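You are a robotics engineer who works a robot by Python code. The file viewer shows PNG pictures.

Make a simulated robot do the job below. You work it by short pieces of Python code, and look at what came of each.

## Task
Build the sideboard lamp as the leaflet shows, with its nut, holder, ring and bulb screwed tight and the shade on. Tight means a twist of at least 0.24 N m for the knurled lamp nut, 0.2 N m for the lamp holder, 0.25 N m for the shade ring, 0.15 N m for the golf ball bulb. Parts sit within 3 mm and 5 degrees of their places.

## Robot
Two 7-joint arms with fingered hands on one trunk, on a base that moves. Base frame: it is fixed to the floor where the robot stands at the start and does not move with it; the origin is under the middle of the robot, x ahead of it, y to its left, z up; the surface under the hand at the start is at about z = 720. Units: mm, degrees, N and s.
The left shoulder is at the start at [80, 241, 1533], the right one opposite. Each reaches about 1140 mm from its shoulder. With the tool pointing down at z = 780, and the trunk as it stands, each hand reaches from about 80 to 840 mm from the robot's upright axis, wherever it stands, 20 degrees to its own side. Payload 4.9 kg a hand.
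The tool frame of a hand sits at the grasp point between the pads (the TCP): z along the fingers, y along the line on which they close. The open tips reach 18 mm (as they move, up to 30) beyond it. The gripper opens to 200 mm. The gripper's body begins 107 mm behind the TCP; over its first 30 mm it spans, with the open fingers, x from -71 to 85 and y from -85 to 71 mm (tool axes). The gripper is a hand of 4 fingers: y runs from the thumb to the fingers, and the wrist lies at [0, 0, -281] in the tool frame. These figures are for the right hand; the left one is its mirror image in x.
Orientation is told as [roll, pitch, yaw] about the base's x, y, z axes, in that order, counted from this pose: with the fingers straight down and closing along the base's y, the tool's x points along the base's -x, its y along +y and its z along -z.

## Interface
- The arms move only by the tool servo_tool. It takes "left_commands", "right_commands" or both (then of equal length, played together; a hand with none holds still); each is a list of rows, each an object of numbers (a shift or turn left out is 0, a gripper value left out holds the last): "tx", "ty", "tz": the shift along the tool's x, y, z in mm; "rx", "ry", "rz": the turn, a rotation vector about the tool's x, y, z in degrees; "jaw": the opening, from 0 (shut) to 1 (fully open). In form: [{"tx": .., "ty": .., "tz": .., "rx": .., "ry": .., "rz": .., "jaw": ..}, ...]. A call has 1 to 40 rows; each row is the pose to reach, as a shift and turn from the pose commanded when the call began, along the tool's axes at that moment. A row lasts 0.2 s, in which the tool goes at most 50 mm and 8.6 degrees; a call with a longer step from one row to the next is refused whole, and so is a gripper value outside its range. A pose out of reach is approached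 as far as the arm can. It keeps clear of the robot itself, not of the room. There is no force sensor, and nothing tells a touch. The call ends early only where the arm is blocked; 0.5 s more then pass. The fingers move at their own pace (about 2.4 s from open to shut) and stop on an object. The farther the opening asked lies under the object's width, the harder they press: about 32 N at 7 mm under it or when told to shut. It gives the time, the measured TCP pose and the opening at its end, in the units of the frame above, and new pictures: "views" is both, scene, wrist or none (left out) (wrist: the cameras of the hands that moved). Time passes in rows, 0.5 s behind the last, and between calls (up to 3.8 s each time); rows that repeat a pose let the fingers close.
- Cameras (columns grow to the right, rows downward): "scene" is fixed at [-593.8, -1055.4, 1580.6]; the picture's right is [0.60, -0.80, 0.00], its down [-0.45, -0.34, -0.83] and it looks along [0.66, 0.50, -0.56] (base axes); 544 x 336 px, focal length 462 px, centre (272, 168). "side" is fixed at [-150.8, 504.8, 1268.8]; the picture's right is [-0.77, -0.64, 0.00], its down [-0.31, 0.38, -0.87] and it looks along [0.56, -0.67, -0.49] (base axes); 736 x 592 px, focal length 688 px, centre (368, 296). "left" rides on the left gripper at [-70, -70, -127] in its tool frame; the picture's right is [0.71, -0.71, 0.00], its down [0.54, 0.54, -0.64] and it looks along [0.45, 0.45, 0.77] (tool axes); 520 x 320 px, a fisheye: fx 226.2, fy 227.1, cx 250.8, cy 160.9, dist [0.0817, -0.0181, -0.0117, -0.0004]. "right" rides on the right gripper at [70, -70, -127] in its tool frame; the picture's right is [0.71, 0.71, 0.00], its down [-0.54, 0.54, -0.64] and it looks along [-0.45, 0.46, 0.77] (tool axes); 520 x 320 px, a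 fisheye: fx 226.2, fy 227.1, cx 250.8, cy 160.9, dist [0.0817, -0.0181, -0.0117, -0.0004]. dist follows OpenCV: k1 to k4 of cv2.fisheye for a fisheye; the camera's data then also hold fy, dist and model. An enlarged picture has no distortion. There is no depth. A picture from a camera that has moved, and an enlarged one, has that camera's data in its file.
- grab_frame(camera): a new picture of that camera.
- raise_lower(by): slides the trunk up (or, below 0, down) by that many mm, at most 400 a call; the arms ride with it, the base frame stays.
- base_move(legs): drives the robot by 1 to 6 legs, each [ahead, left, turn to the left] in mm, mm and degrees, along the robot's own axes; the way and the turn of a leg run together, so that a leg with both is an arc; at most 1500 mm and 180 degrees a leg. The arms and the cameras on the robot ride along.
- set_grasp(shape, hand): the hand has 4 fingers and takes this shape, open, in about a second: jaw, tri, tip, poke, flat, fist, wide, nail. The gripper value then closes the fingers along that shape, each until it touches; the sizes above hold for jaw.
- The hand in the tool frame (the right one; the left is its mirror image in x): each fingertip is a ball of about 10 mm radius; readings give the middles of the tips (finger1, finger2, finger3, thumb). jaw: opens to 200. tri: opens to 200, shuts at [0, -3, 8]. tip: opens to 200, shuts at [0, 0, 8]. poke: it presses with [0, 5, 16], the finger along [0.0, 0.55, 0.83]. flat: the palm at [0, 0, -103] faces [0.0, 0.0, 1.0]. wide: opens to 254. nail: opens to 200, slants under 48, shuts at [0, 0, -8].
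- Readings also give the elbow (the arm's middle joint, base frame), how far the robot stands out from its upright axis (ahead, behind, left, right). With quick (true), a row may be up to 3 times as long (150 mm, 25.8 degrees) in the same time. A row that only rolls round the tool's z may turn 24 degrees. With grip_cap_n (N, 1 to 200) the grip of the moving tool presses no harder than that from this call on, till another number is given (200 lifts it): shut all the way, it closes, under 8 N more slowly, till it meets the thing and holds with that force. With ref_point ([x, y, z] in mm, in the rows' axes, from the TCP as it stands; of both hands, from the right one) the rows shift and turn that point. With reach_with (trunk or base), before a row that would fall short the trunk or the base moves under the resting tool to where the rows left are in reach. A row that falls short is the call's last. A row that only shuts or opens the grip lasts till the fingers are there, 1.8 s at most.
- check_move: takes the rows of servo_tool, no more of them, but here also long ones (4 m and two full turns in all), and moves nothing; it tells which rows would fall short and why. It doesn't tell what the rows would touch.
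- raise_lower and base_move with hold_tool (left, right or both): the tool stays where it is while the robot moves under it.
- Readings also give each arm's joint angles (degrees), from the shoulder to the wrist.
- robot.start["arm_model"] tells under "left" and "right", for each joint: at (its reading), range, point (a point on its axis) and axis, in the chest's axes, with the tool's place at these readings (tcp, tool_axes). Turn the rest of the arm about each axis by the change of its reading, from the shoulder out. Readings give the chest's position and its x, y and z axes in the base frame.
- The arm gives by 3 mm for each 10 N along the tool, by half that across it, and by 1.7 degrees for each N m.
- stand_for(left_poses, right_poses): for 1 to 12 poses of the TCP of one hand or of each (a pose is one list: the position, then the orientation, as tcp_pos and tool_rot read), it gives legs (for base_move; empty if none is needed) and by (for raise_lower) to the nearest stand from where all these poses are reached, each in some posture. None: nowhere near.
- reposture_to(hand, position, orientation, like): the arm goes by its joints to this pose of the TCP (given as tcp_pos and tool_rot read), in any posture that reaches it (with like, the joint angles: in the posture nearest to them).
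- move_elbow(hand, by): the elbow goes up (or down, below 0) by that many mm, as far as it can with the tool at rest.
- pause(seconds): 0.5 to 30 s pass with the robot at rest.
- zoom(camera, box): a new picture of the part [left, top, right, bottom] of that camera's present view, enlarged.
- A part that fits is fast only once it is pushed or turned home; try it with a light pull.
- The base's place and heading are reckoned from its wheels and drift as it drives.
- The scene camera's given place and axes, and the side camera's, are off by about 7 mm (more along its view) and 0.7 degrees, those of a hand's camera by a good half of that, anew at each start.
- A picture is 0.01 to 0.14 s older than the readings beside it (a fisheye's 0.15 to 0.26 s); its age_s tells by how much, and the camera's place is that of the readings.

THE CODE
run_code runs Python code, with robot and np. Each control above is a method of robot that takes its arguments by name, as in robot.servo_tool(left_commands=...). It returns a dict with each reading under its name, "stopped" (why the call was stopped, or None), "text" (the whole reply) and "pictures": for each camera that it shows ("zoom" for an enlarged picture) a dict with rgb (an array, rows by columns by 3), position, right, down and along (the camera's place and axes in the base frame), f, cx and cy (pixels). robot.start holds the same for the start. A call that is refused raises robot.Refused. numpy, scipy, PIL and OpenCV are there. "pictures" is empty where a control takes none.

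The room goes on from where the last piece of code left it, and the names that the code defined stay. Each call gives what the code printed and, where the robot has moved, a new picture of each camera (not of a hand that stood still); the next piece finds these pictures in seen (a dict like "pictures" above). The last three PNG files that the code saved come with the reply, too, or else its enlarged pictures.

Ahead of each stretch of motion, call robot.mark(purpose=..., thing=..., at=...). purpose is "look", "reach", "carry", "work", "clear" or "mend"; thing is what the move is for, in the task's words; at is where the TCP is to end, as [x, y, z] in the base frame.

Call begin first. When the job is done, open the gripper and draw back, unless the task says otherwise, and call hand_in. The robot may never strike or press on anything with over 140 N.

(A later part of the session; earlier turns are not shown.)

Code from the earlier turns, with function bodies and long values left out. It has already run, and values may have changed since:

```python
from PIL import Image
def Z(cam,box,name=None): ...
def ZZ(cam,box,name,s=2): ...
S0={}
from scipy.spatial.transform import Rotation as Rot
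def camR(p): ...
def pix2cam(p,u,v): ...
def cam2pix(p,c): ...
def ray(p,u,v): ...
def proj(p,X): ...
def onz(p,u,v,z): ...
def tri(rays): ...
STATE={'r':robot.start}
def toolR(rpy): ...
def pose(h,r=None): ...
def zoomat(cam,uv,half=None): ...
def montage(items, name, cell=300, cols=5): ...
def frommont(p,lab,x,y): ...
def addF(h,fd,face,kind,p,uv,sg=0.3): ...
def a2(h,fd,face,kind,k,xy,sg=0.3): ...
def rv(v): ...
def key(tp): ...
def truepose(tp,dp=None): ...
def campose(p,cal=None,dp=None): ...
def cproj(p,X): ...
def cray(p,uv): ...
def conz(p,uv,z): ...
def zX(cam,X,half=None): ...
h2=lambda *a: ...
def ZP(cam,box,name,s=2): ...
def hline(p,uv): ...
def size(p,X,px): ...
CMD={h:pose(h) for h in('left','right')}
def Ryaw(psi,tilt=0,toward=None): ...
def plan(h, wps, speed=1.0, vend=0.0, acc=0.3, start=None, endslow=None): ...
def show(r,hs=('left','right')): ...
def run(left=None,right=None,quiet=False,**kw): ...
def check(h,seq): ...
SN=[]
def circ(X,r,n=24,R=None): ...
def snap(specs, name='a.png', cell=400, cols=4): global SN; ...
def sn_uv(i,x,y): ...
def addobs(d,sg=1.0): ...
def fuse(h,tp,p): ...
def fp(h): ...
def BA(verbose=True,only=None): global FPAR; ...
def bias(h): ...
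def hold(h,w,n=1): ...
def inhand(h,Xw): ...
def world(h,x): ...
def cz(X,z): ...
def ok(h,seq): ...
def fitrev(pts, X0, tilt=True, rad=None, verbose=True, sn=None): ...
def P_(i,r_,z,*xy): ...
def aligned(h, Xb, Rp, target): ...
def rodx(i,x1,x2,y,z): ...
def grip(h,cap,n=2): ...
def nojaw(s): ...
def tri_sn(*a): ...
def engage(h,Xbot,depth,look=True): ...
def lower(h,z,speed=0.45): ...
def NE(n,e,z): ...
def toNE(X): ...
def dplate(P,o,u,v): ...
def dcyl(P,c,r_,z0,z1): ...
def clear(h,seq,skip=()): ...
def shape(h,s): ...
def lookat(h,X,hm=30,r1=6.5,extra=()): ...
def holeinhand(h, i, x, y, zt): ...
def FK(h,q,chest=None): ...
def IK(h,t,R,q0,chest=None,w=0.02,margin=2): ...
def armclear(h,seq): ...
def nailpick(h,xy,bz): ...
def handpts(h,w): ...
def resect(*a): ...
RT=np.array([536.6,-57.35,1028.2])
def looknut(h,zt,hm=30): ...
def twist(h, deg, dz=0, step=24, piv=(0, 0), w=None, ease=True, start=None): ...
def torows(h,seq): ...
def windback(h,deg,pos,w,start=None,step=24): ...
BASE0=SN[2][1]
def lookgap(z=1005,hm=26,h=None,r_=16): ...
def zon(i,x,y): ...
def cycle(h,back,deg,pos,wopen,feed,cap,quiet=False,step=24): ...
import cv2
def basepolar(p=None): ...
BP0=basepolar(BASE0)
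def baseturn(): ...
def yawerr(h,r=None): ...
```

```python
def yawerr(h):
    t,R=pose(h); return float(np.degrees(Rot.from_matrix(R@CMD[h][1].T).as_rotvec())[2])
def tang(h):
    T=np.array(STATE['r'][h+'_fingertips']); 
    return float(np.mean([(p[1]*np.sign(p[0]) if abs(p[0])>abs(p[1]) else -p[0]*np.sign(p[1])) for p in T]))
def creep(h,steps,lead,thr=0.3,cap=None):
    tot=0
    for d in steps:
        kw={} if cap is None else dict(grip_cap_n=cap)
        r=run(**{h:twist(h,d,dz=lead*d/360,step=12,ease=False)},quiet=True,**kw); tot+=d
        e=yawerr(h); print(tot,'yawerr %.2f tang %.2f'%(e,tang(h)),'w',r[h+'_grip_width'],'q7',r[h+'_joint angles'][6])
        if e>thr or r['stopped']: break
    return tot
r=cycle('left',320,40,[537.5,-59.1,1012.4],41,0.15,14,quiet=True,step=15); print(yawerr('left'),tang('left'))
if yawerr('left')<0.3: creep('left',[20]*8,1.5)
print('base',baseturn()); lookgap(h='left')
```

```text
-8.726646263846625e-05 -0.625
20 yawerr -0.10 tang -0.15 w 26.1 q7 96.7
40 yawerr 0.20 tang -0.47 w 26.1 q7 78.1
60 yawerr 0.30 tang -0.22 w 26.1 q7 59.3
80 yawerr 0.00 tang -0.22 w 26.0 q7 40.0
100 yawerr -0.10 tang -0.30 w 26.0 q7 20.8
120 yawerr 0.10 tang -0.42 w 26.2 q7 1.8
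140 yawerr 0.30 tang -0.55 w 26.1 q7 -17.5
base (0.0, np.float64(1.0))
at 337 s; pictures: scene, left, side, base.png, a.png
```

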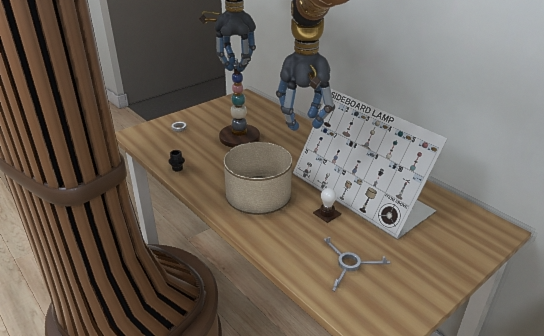

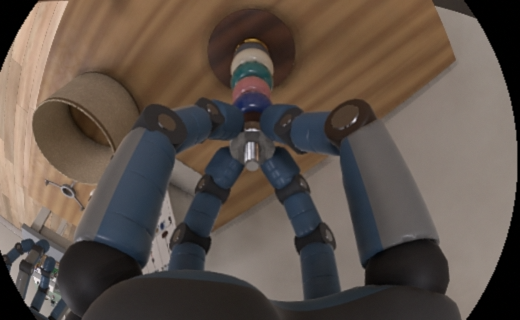

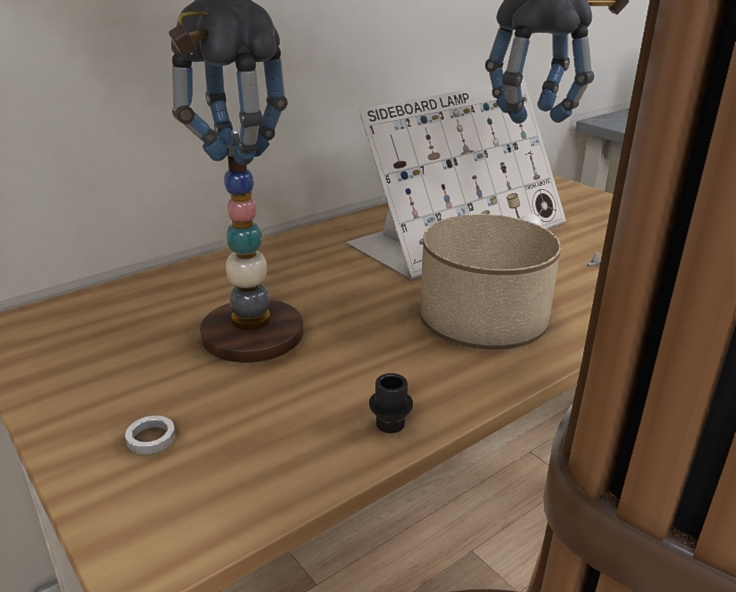

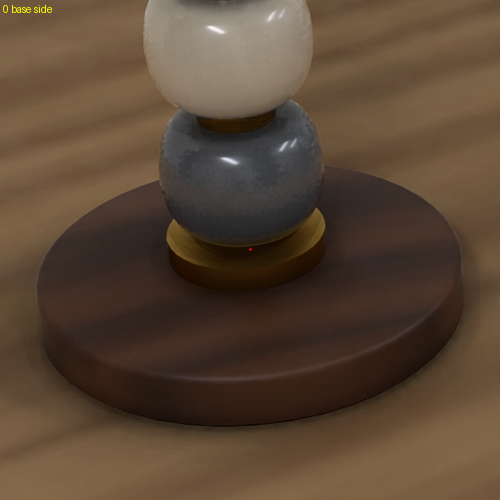

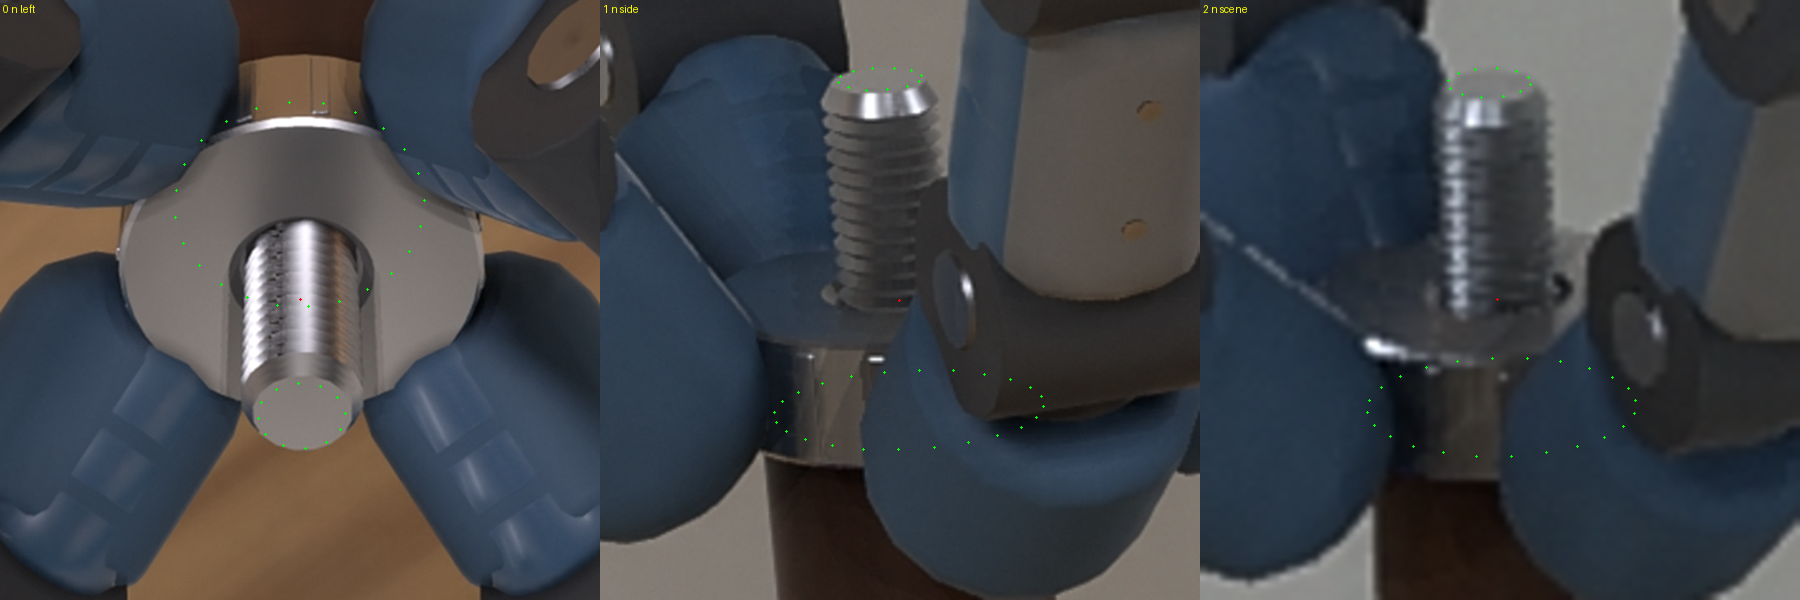

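```python
def handzoom(h,zt,hm=24):
    # picture fixed in the hand frame
    q=dict(S0[h]); q['tool']=pose(h); t,R=truepose(q['tool']); X=t+R@[0,0,zt]
    snap([(h,'n',X,hm)],name='hz.png',cell=600); return Image.open('hz.png').copy()
HZ=[handzoom('left',5)]
creep('left',[15],1.5,thr=9); print(bias('left')); HZ.append(handzoom('left',5))
print('base',baseturn())
def strip(ims,name='a.png'):
    W=Image.new('RGB',(sum(i.width for i in ims),max(i.height for i in ims))); x=0
    for i in ims: W.paste(i,(x,0)); x+=i.width
    W.save(name)
strip(HZ)
```

```text
15 yawerr 0.70 tang -0.55 w 26.3 q7 -31.7
(array([-0.85,  2.4 ,  1.18]), array([-0.14,  0.27,  0.71]))
base (0.0, np.float64(1.0))
at 338 s; pictures: scene, left, side, hz.png, base.png, a.png
```

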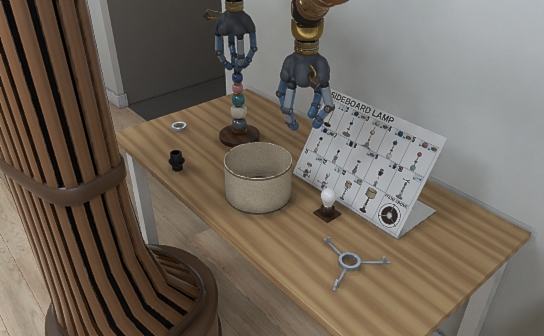

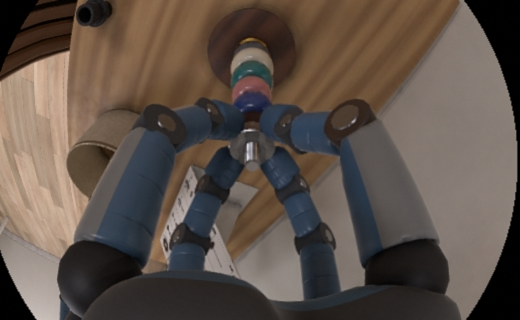

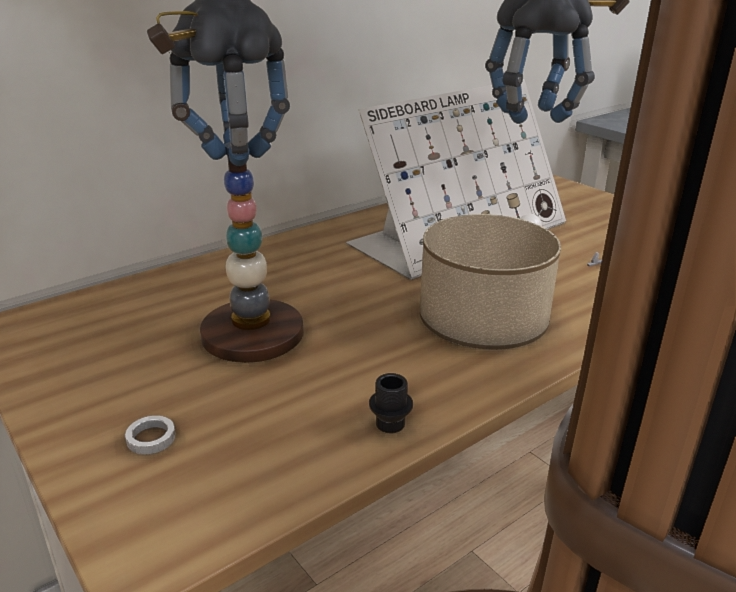

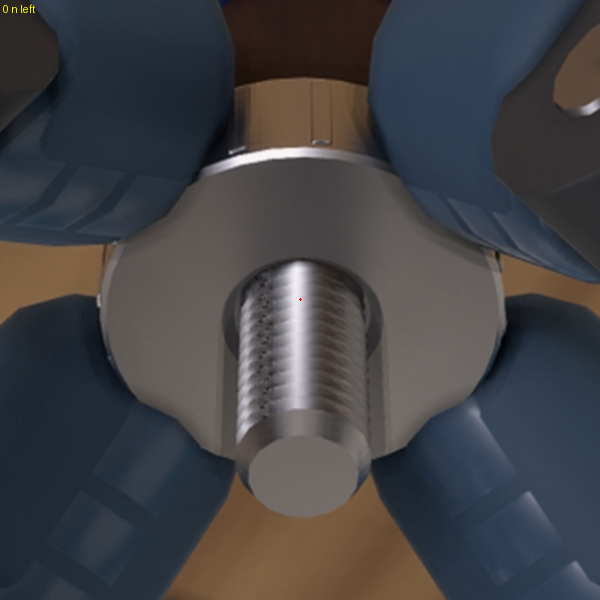

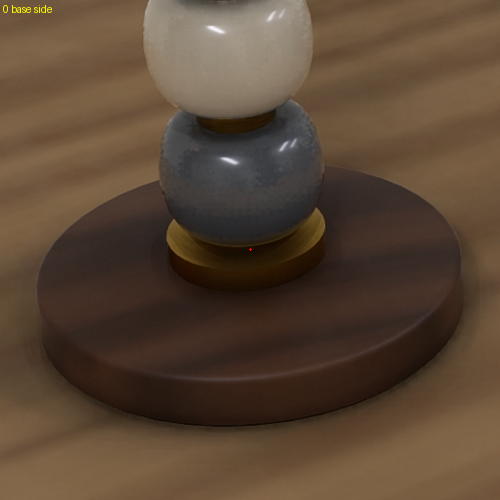

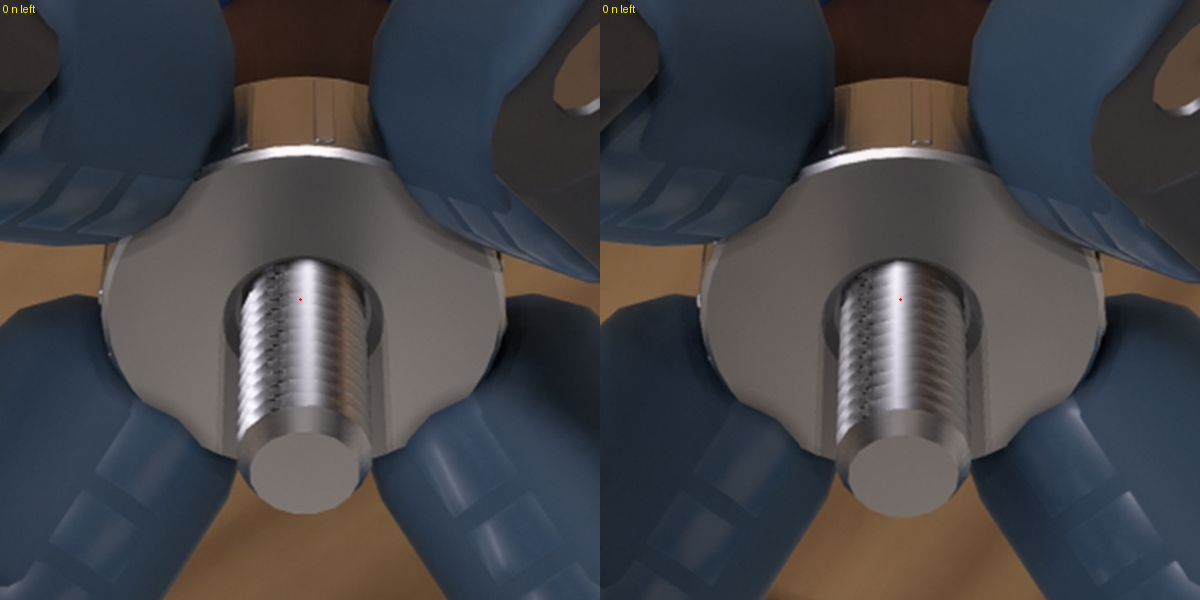

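```python
creep('left',[8],1.5,thr=9); print(bias('left')); HZ.append(handzoom('left',5))
print('base',baseturn()); strip(HZ)
```

```text
8 yawerr 0.50 tang -0.55 w 26.3 q7 -39.3
(array([-1.34,  2.36,  1.63]), array([0.05, 0.06, 0.53]))
base (0.0, np.float64(1.0))
at 339 s; pictures: scene, left, side, hz.png, base.png, a.png
```

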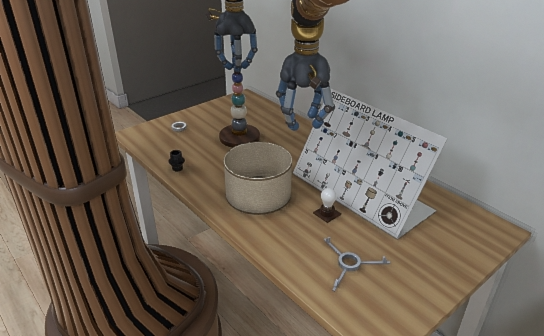

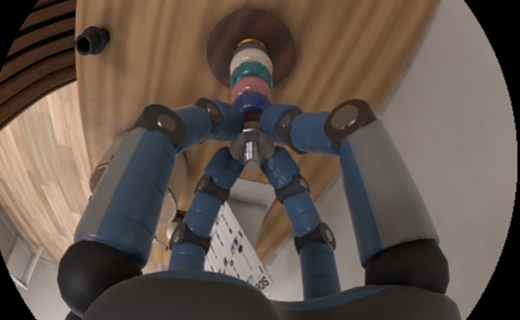

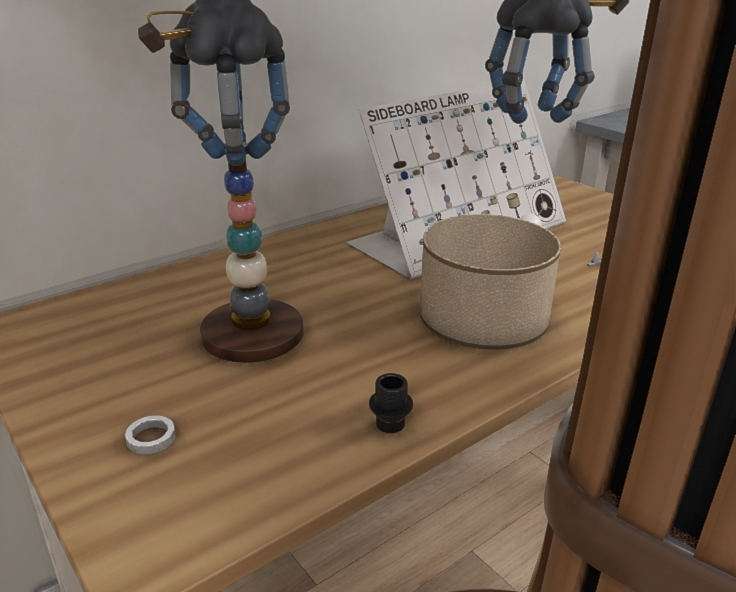

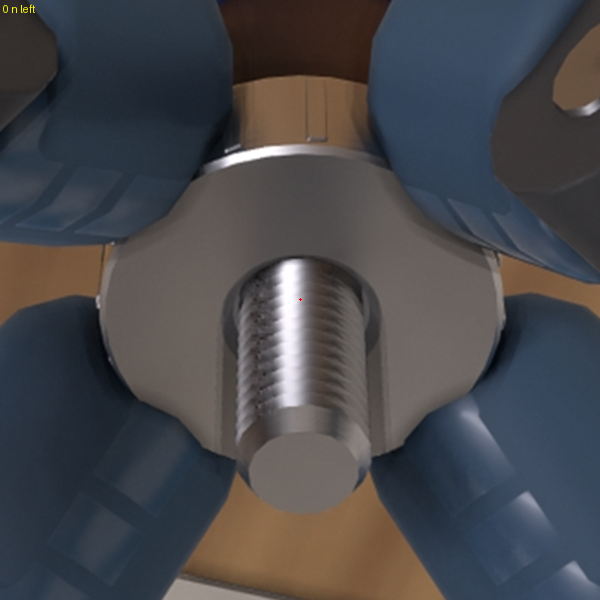

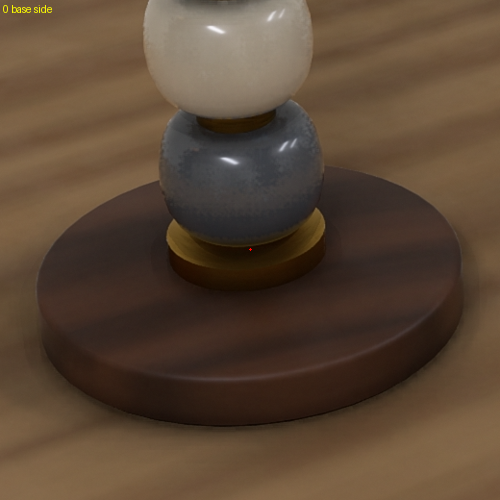

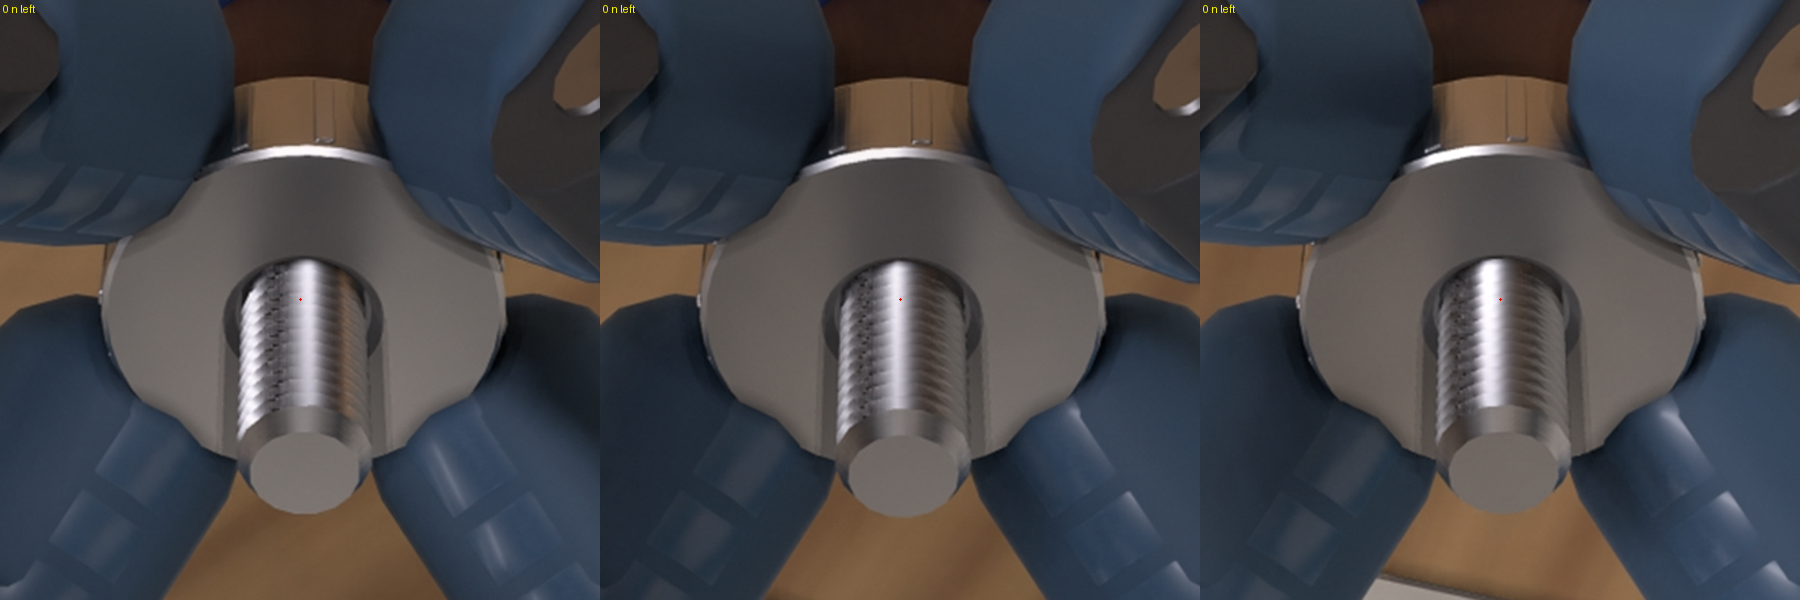

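```python
creep('left',[12],1.5,thr=9); print(bias('left')); HZ.append(handzoom('left',5))
print('base',baseturn()); strip(HZ[1:])
```

```text
12 yawerr 0.40 tang -0.55 w 26.1 q7 -51.1
(array([-1.17,  1.86,  1.52]), array([-0.21,  0.05,  0.44]))
base (0.0, np.float64(1.0))
at 339 s; pictures: scene, left, side, hz.png, base.png, a.png
```

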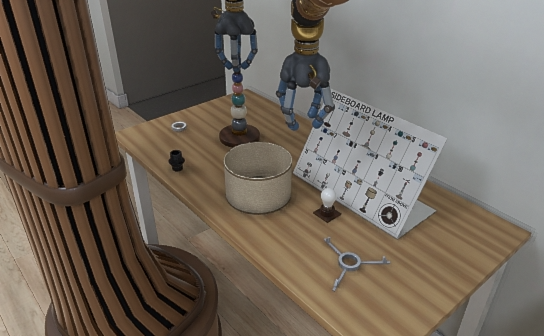

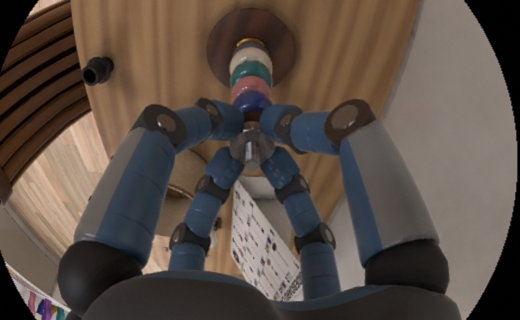

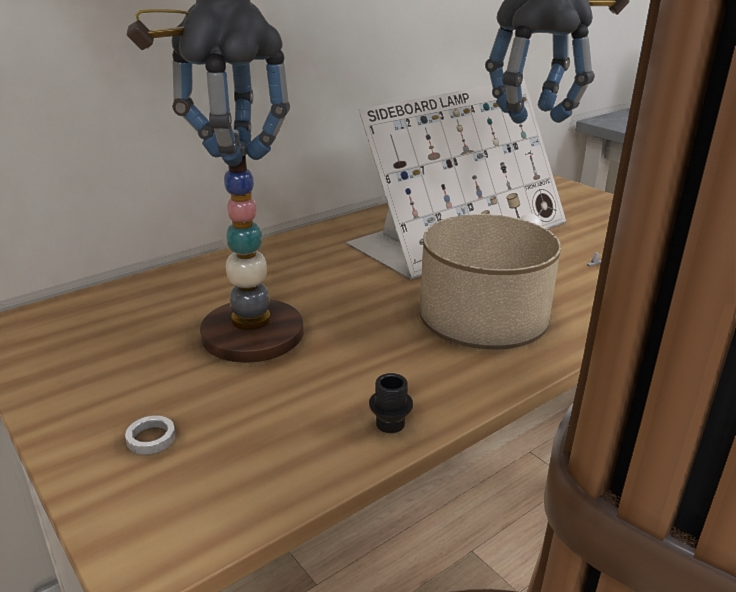

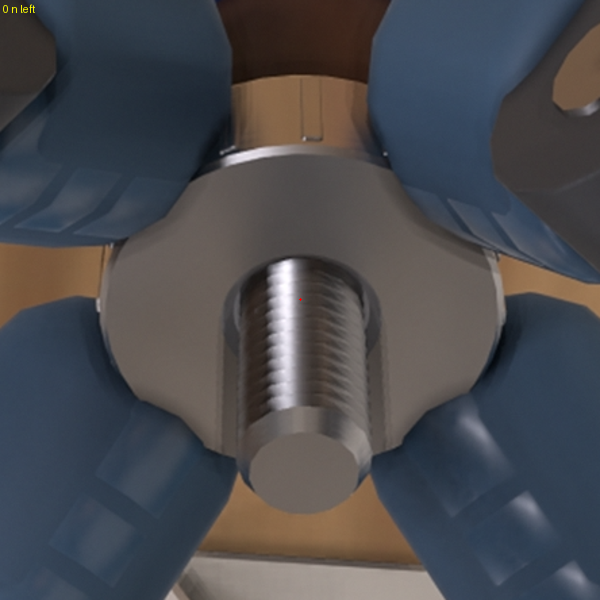

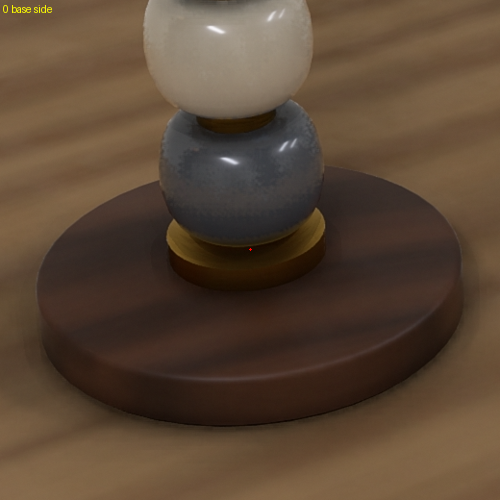

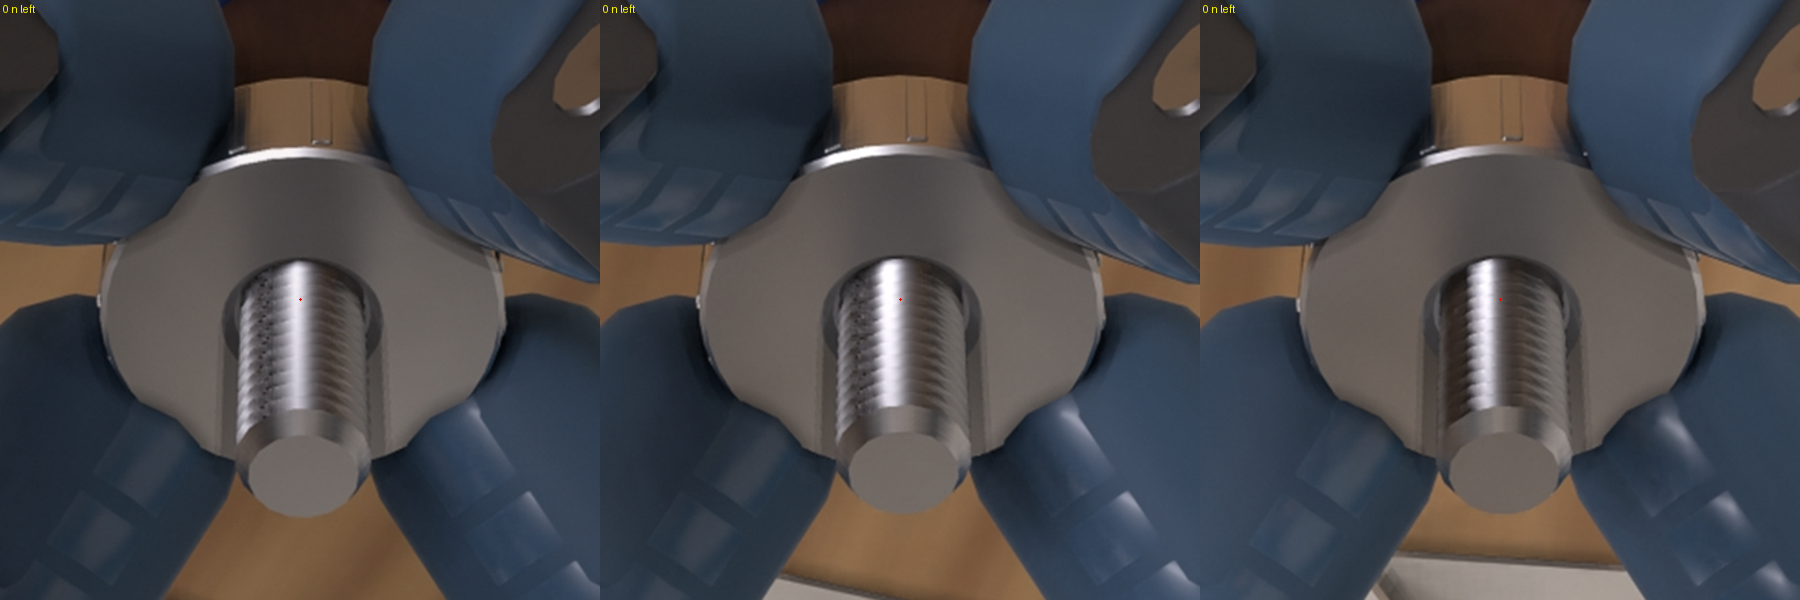

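```python
creep('left',[25],1.5,thr=9); print(bias('left')); HZ.append(handzoom('left',5))
print('base',baseturn()); strip(HZ[2:])
```

```text
25 yawerr 0.70 tang -0.17 w 25.6 q7 -75.4
(array([-0.57,  2.46,  1.57]), array([-0.32,  0.02,  0.69]))
base (0.0, np.float64(1.0))
at 340 s; pictures: scene, left, side, hz.png, base.png, a.png
```

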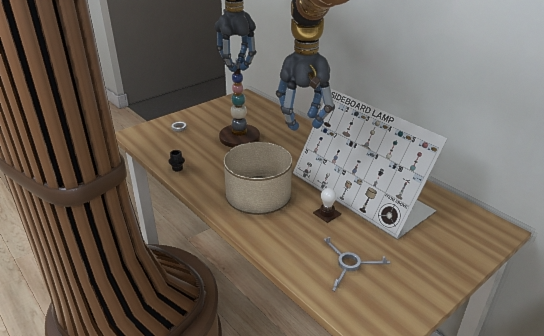

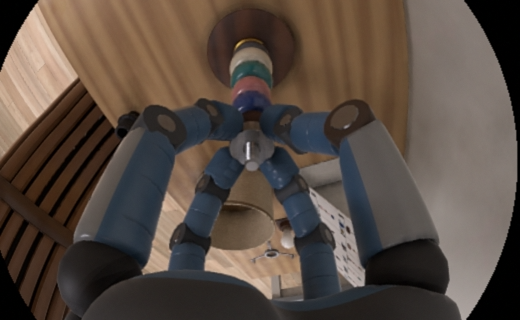

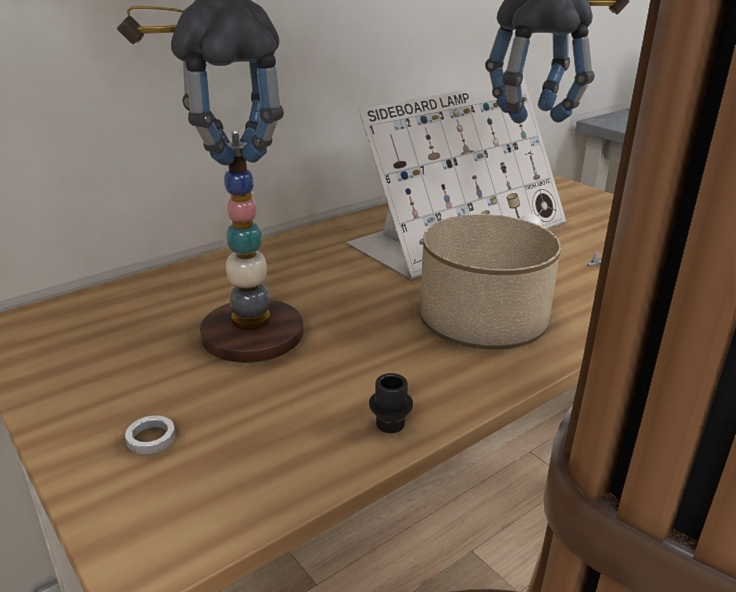

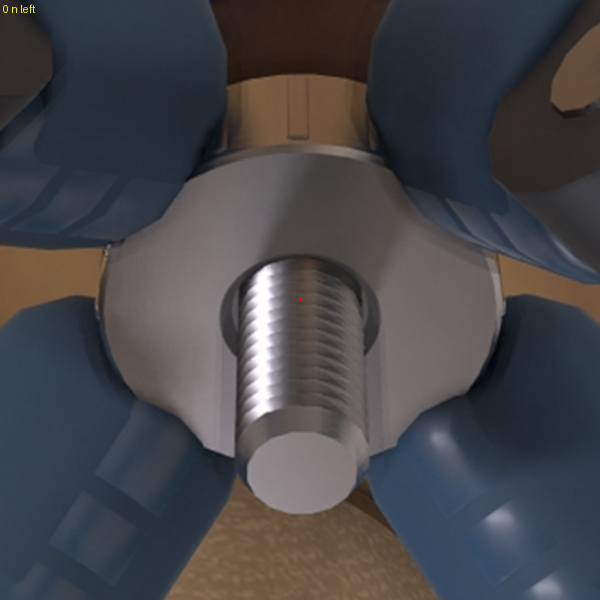

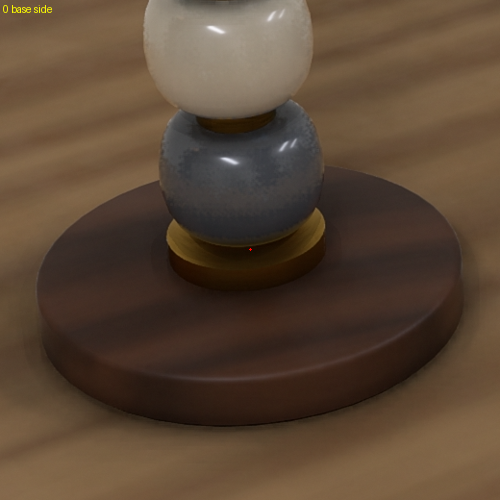

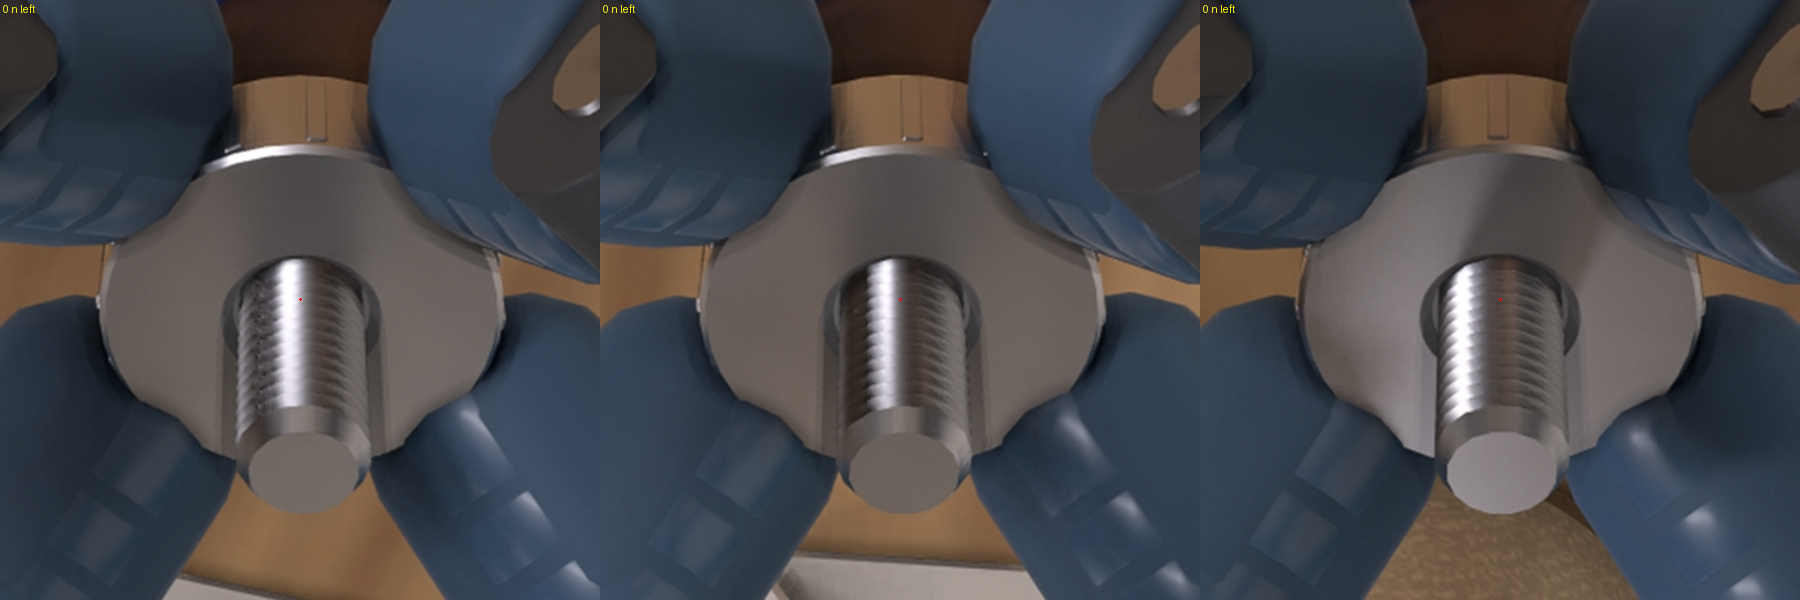

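```python
def refshots(h,uvs,hp=28):
    return [zoomat(h,np.array(uv,float),hp) for uv in uvs]
def springback(A,B,z=720):
    P=[];Q=[]
    for a,b in zip(A,B):
        ga=cv2.cvtColor(a['rgb'],cv2.COLOR_RGB2GRAY); gb=cv2.cvtColor(b['rgb'],cv2.COLOR_RGB2GRAY)
        f=lambda g:(cv2.GaussianBlur(g.astype(np.float32),(0,0),1.5)-cv2.GaussianBlur(g.astype(np.float32),(0,0),15))
        W=np.eye(2,3,dtype=np.float32)
        (dx,dy),resp=cv2.phaseCorrelate(f(ga),f(gb)); W[:,2]=dx,dy
        try: cc,W=cv2.findTransformECC(f(ga),f(gb),W,cv2.MOTION_TRANSLATION,(3,100,1e-6),None,1)
        except Exception as e: print('ecc fail'); continue
        c=np.array([ga.shape[1]/2,ga.shape[0]/2]); p=np.asarray(conz(a,c,z)); q=np.asarray(conz(a,c+W[:,2],z))
        print('cc %.2f'%cc,'px',W[:,2],'at',p[:2],'d',(q-p)[:2]); P.append(p[:2]);Q.append(q[:2])
    P=np.array(P);Q=np.array(Q); p=P-P.mean(0); d=Q-P; d-=d.mean(0)
    yaw=np.degrees(np.sum(p[:,0]*d[:,1]-p[:,1]*d[:,0])/np.sum(p*p)); print('world turned %.2f deg in the camera -> %.2f Nm'%(yaw,yaw/1.7)); return yaw
UV=[(252,25),(325,200),(265,250),(215,30),(290,35)]
A=refshots('left',UV,16)
strip([Image.fromarray(a['rgb']).resize((360,360)) for a in A],'b.png')
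```

```text
at 340 s; pictures: b.png
```

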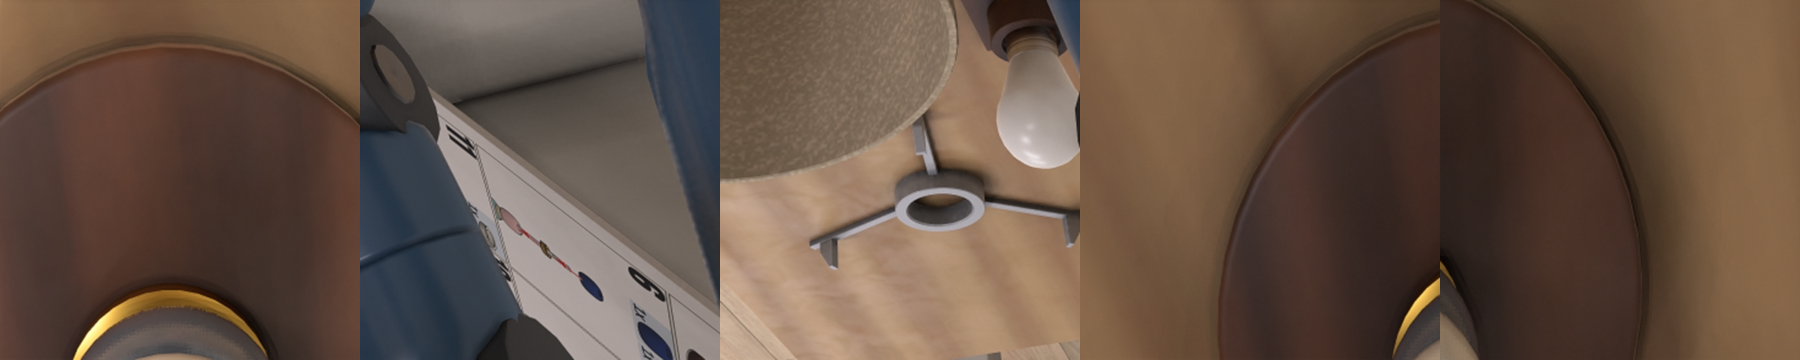

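```python
UV=[(252,20),(263,253)]
A=refshots('left',UV,12)
robot.mark(purpose='clear',thing='knurled lamp nut',at=[537,-58,1012])
r=run(left=hold('left',44,1)); print(yawerr('left'))
B=refshots('left',UV,12); springback(A,B)
lookgap(h='left')
```

```text
left tcp [ 536.6  -57.6 1012.8] err [-0.9   1.5   1.38] rot [0.0, 0.3, 100.1] rerr [-0.3  -0.05  0.1 ] w 44.2 
   tips [[-32.0, 0.1, 7.9], [0.6, 31.9, 7.7], [31.9, 0.3, 7.9], [-0.1, -31.4, 7.5]] 
   q [15.2, 84.9, -116.9, 105.1, 76.9, -65.2, -75.7] elbow [517.4, 319.5, 1474.8]
t 341.6 chest [6.3, -2.8, 1531.4] stopped None
0.09999977153674594
cc 0.98 px [-8.24 -4.14] at [570.23 -13.48] d [-0.86  1.32]
cc 0.09 px [-8.81 -0.8 ] at [ 162.77 -692.66] d [-2.79  2.86]
world turned -0.18 deg in the camera -> -0.10 Nm
at 342 s; pictures: scene, left, side, a.png
```

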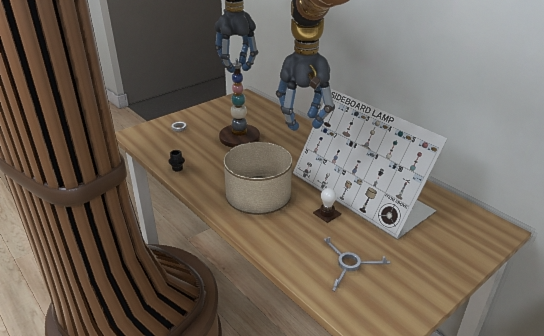

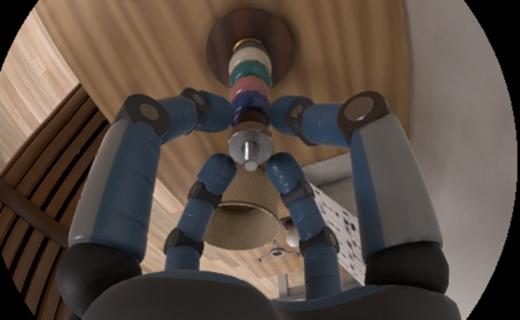

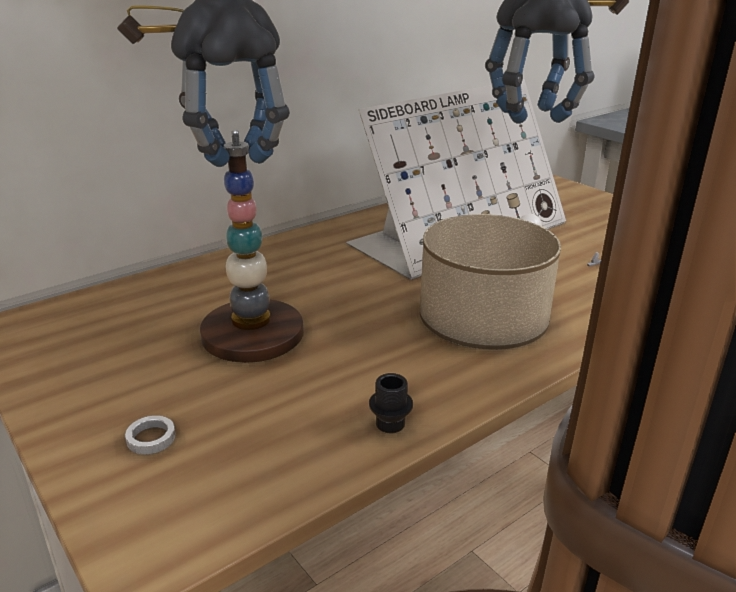

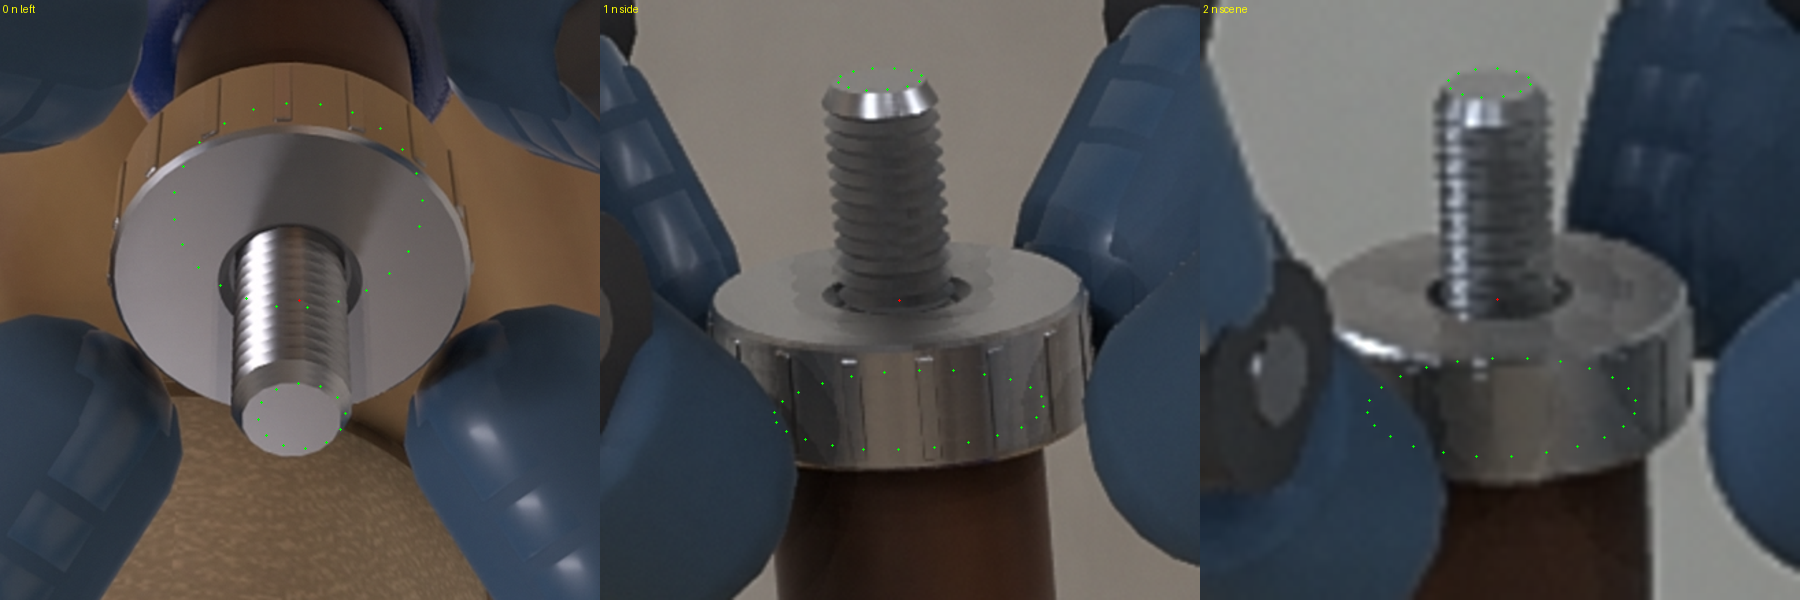

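```python
B2=refshots('left',UV,12)
strip([Image.fromarray(a['rgb']).resize((600,600)) for a in (A[1],B[1],B2[1])],'b.png'); print(A[1]['rgb'].shape,A[1]['f'],[x.get('age_s') for x in A+B+B2])
springback(A,B2)
```

```text
(520, 520, 3) 1939.9 [0.253, 0.253, 0.237, 0.237, 0.237, 0.237]
cc 0.98 px [-8.23 -4.15] at [570.23 -13.48] d [-0.86  1.32]
cc 0.09 px [-8.78 -0.79] at [ 162.77 -692.66] d [-2.78  2.84]
world turned -0.18 deg in the camera -> -0.10 Nm
at 342 s; pictures: b.png
```

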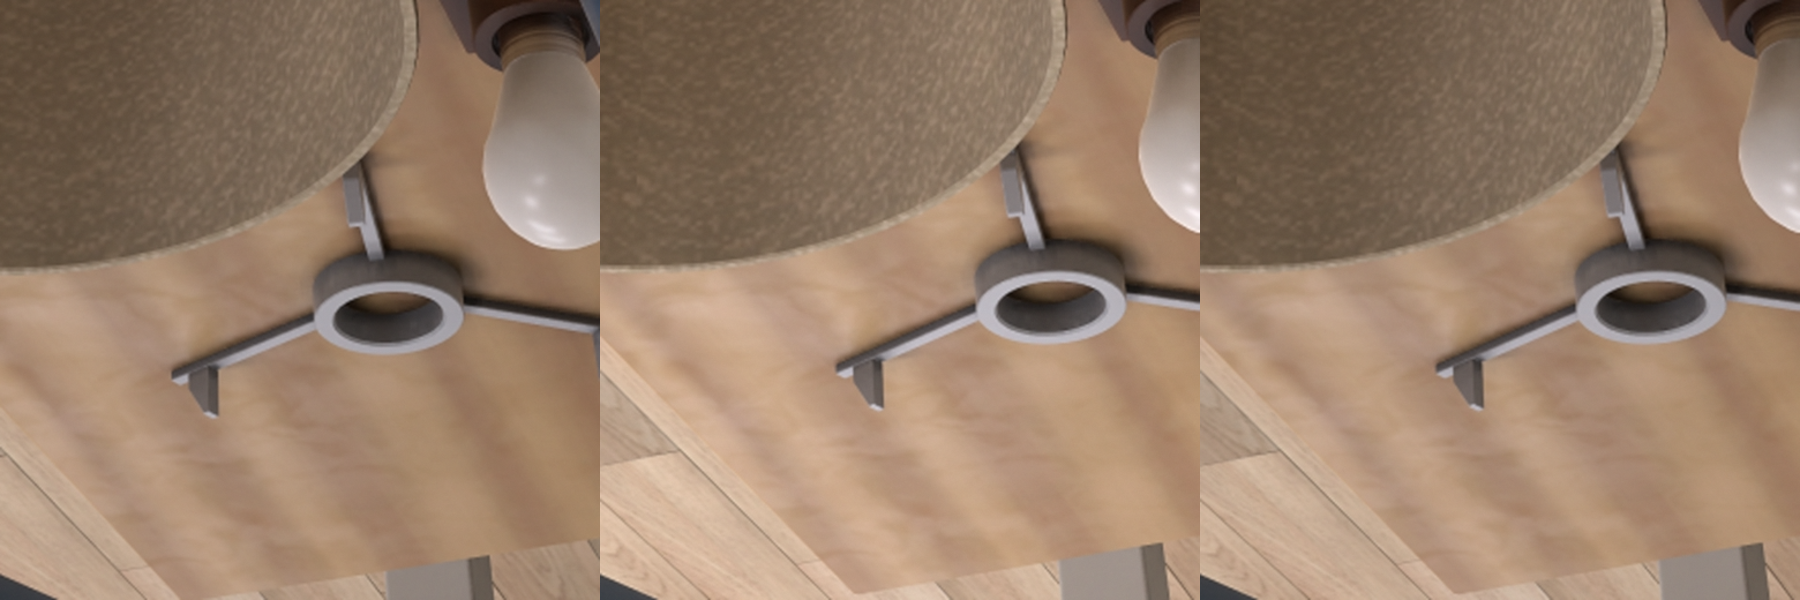

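```python
robot.mark(purpose='work',thing='knurled lamp nut',at=[537,-58,1012])
t,R=CMD['left']
s=[(t,R,0),(t,R,0)]+twist('left',28,dz=0.1,step=7,ease=False); s+=[s[-1]]*2
r=run(left=s,grip_cap_n=20); print(yawerr('left'),bias('left')); print('base',baseturn())
pc=robot.grab_frame(camera='left')['pictures']['left']
q=dict(S0['left']); q['tool']=pose('left')
UV=[cproj(q,np.array([213,-705,730.])),cproj(q,np.array([250,-27.5,770.])),(252,20)]; print(UV)
A=refshots('left',UV,14)
strip([Image.fromarray(a['rgb']) for a in A]+[handzoom('left',5)],'b.png')
```

```text
left tcp [ 537.8  -58.1 1011.5] err [0.3  1.   0.18] rot [-0.3, -0.1, 72.6] rerr [ 0.   -0.32  0.6 ] w 25.6 
   tips [[-20.7, 6.3, 7.7], [4.1, 19.9, 7.4], [19.6, -5.0, 7.6], [-0.2, -22.5, 6.4]] 
   q [14.1, 86.4, -118.6, 105.0, 77.6, -63.3, -102.5] elbow [521.9, 313.3, 1485.6]
t 344.3 chest [5.7, -5.3, 1533.8] stopped None
0.5997366775201147 (array([0.24, 1.32, 0.73]), array([-0.05, -0.36,  0.6 ]))
base (0.0, np.float64(1.0))
[array([366.09, 232.67]), array([179.19, 171.81]), (252, 20)]
at 344 s; pictures: scene, left, side, base.png, hz.png
```

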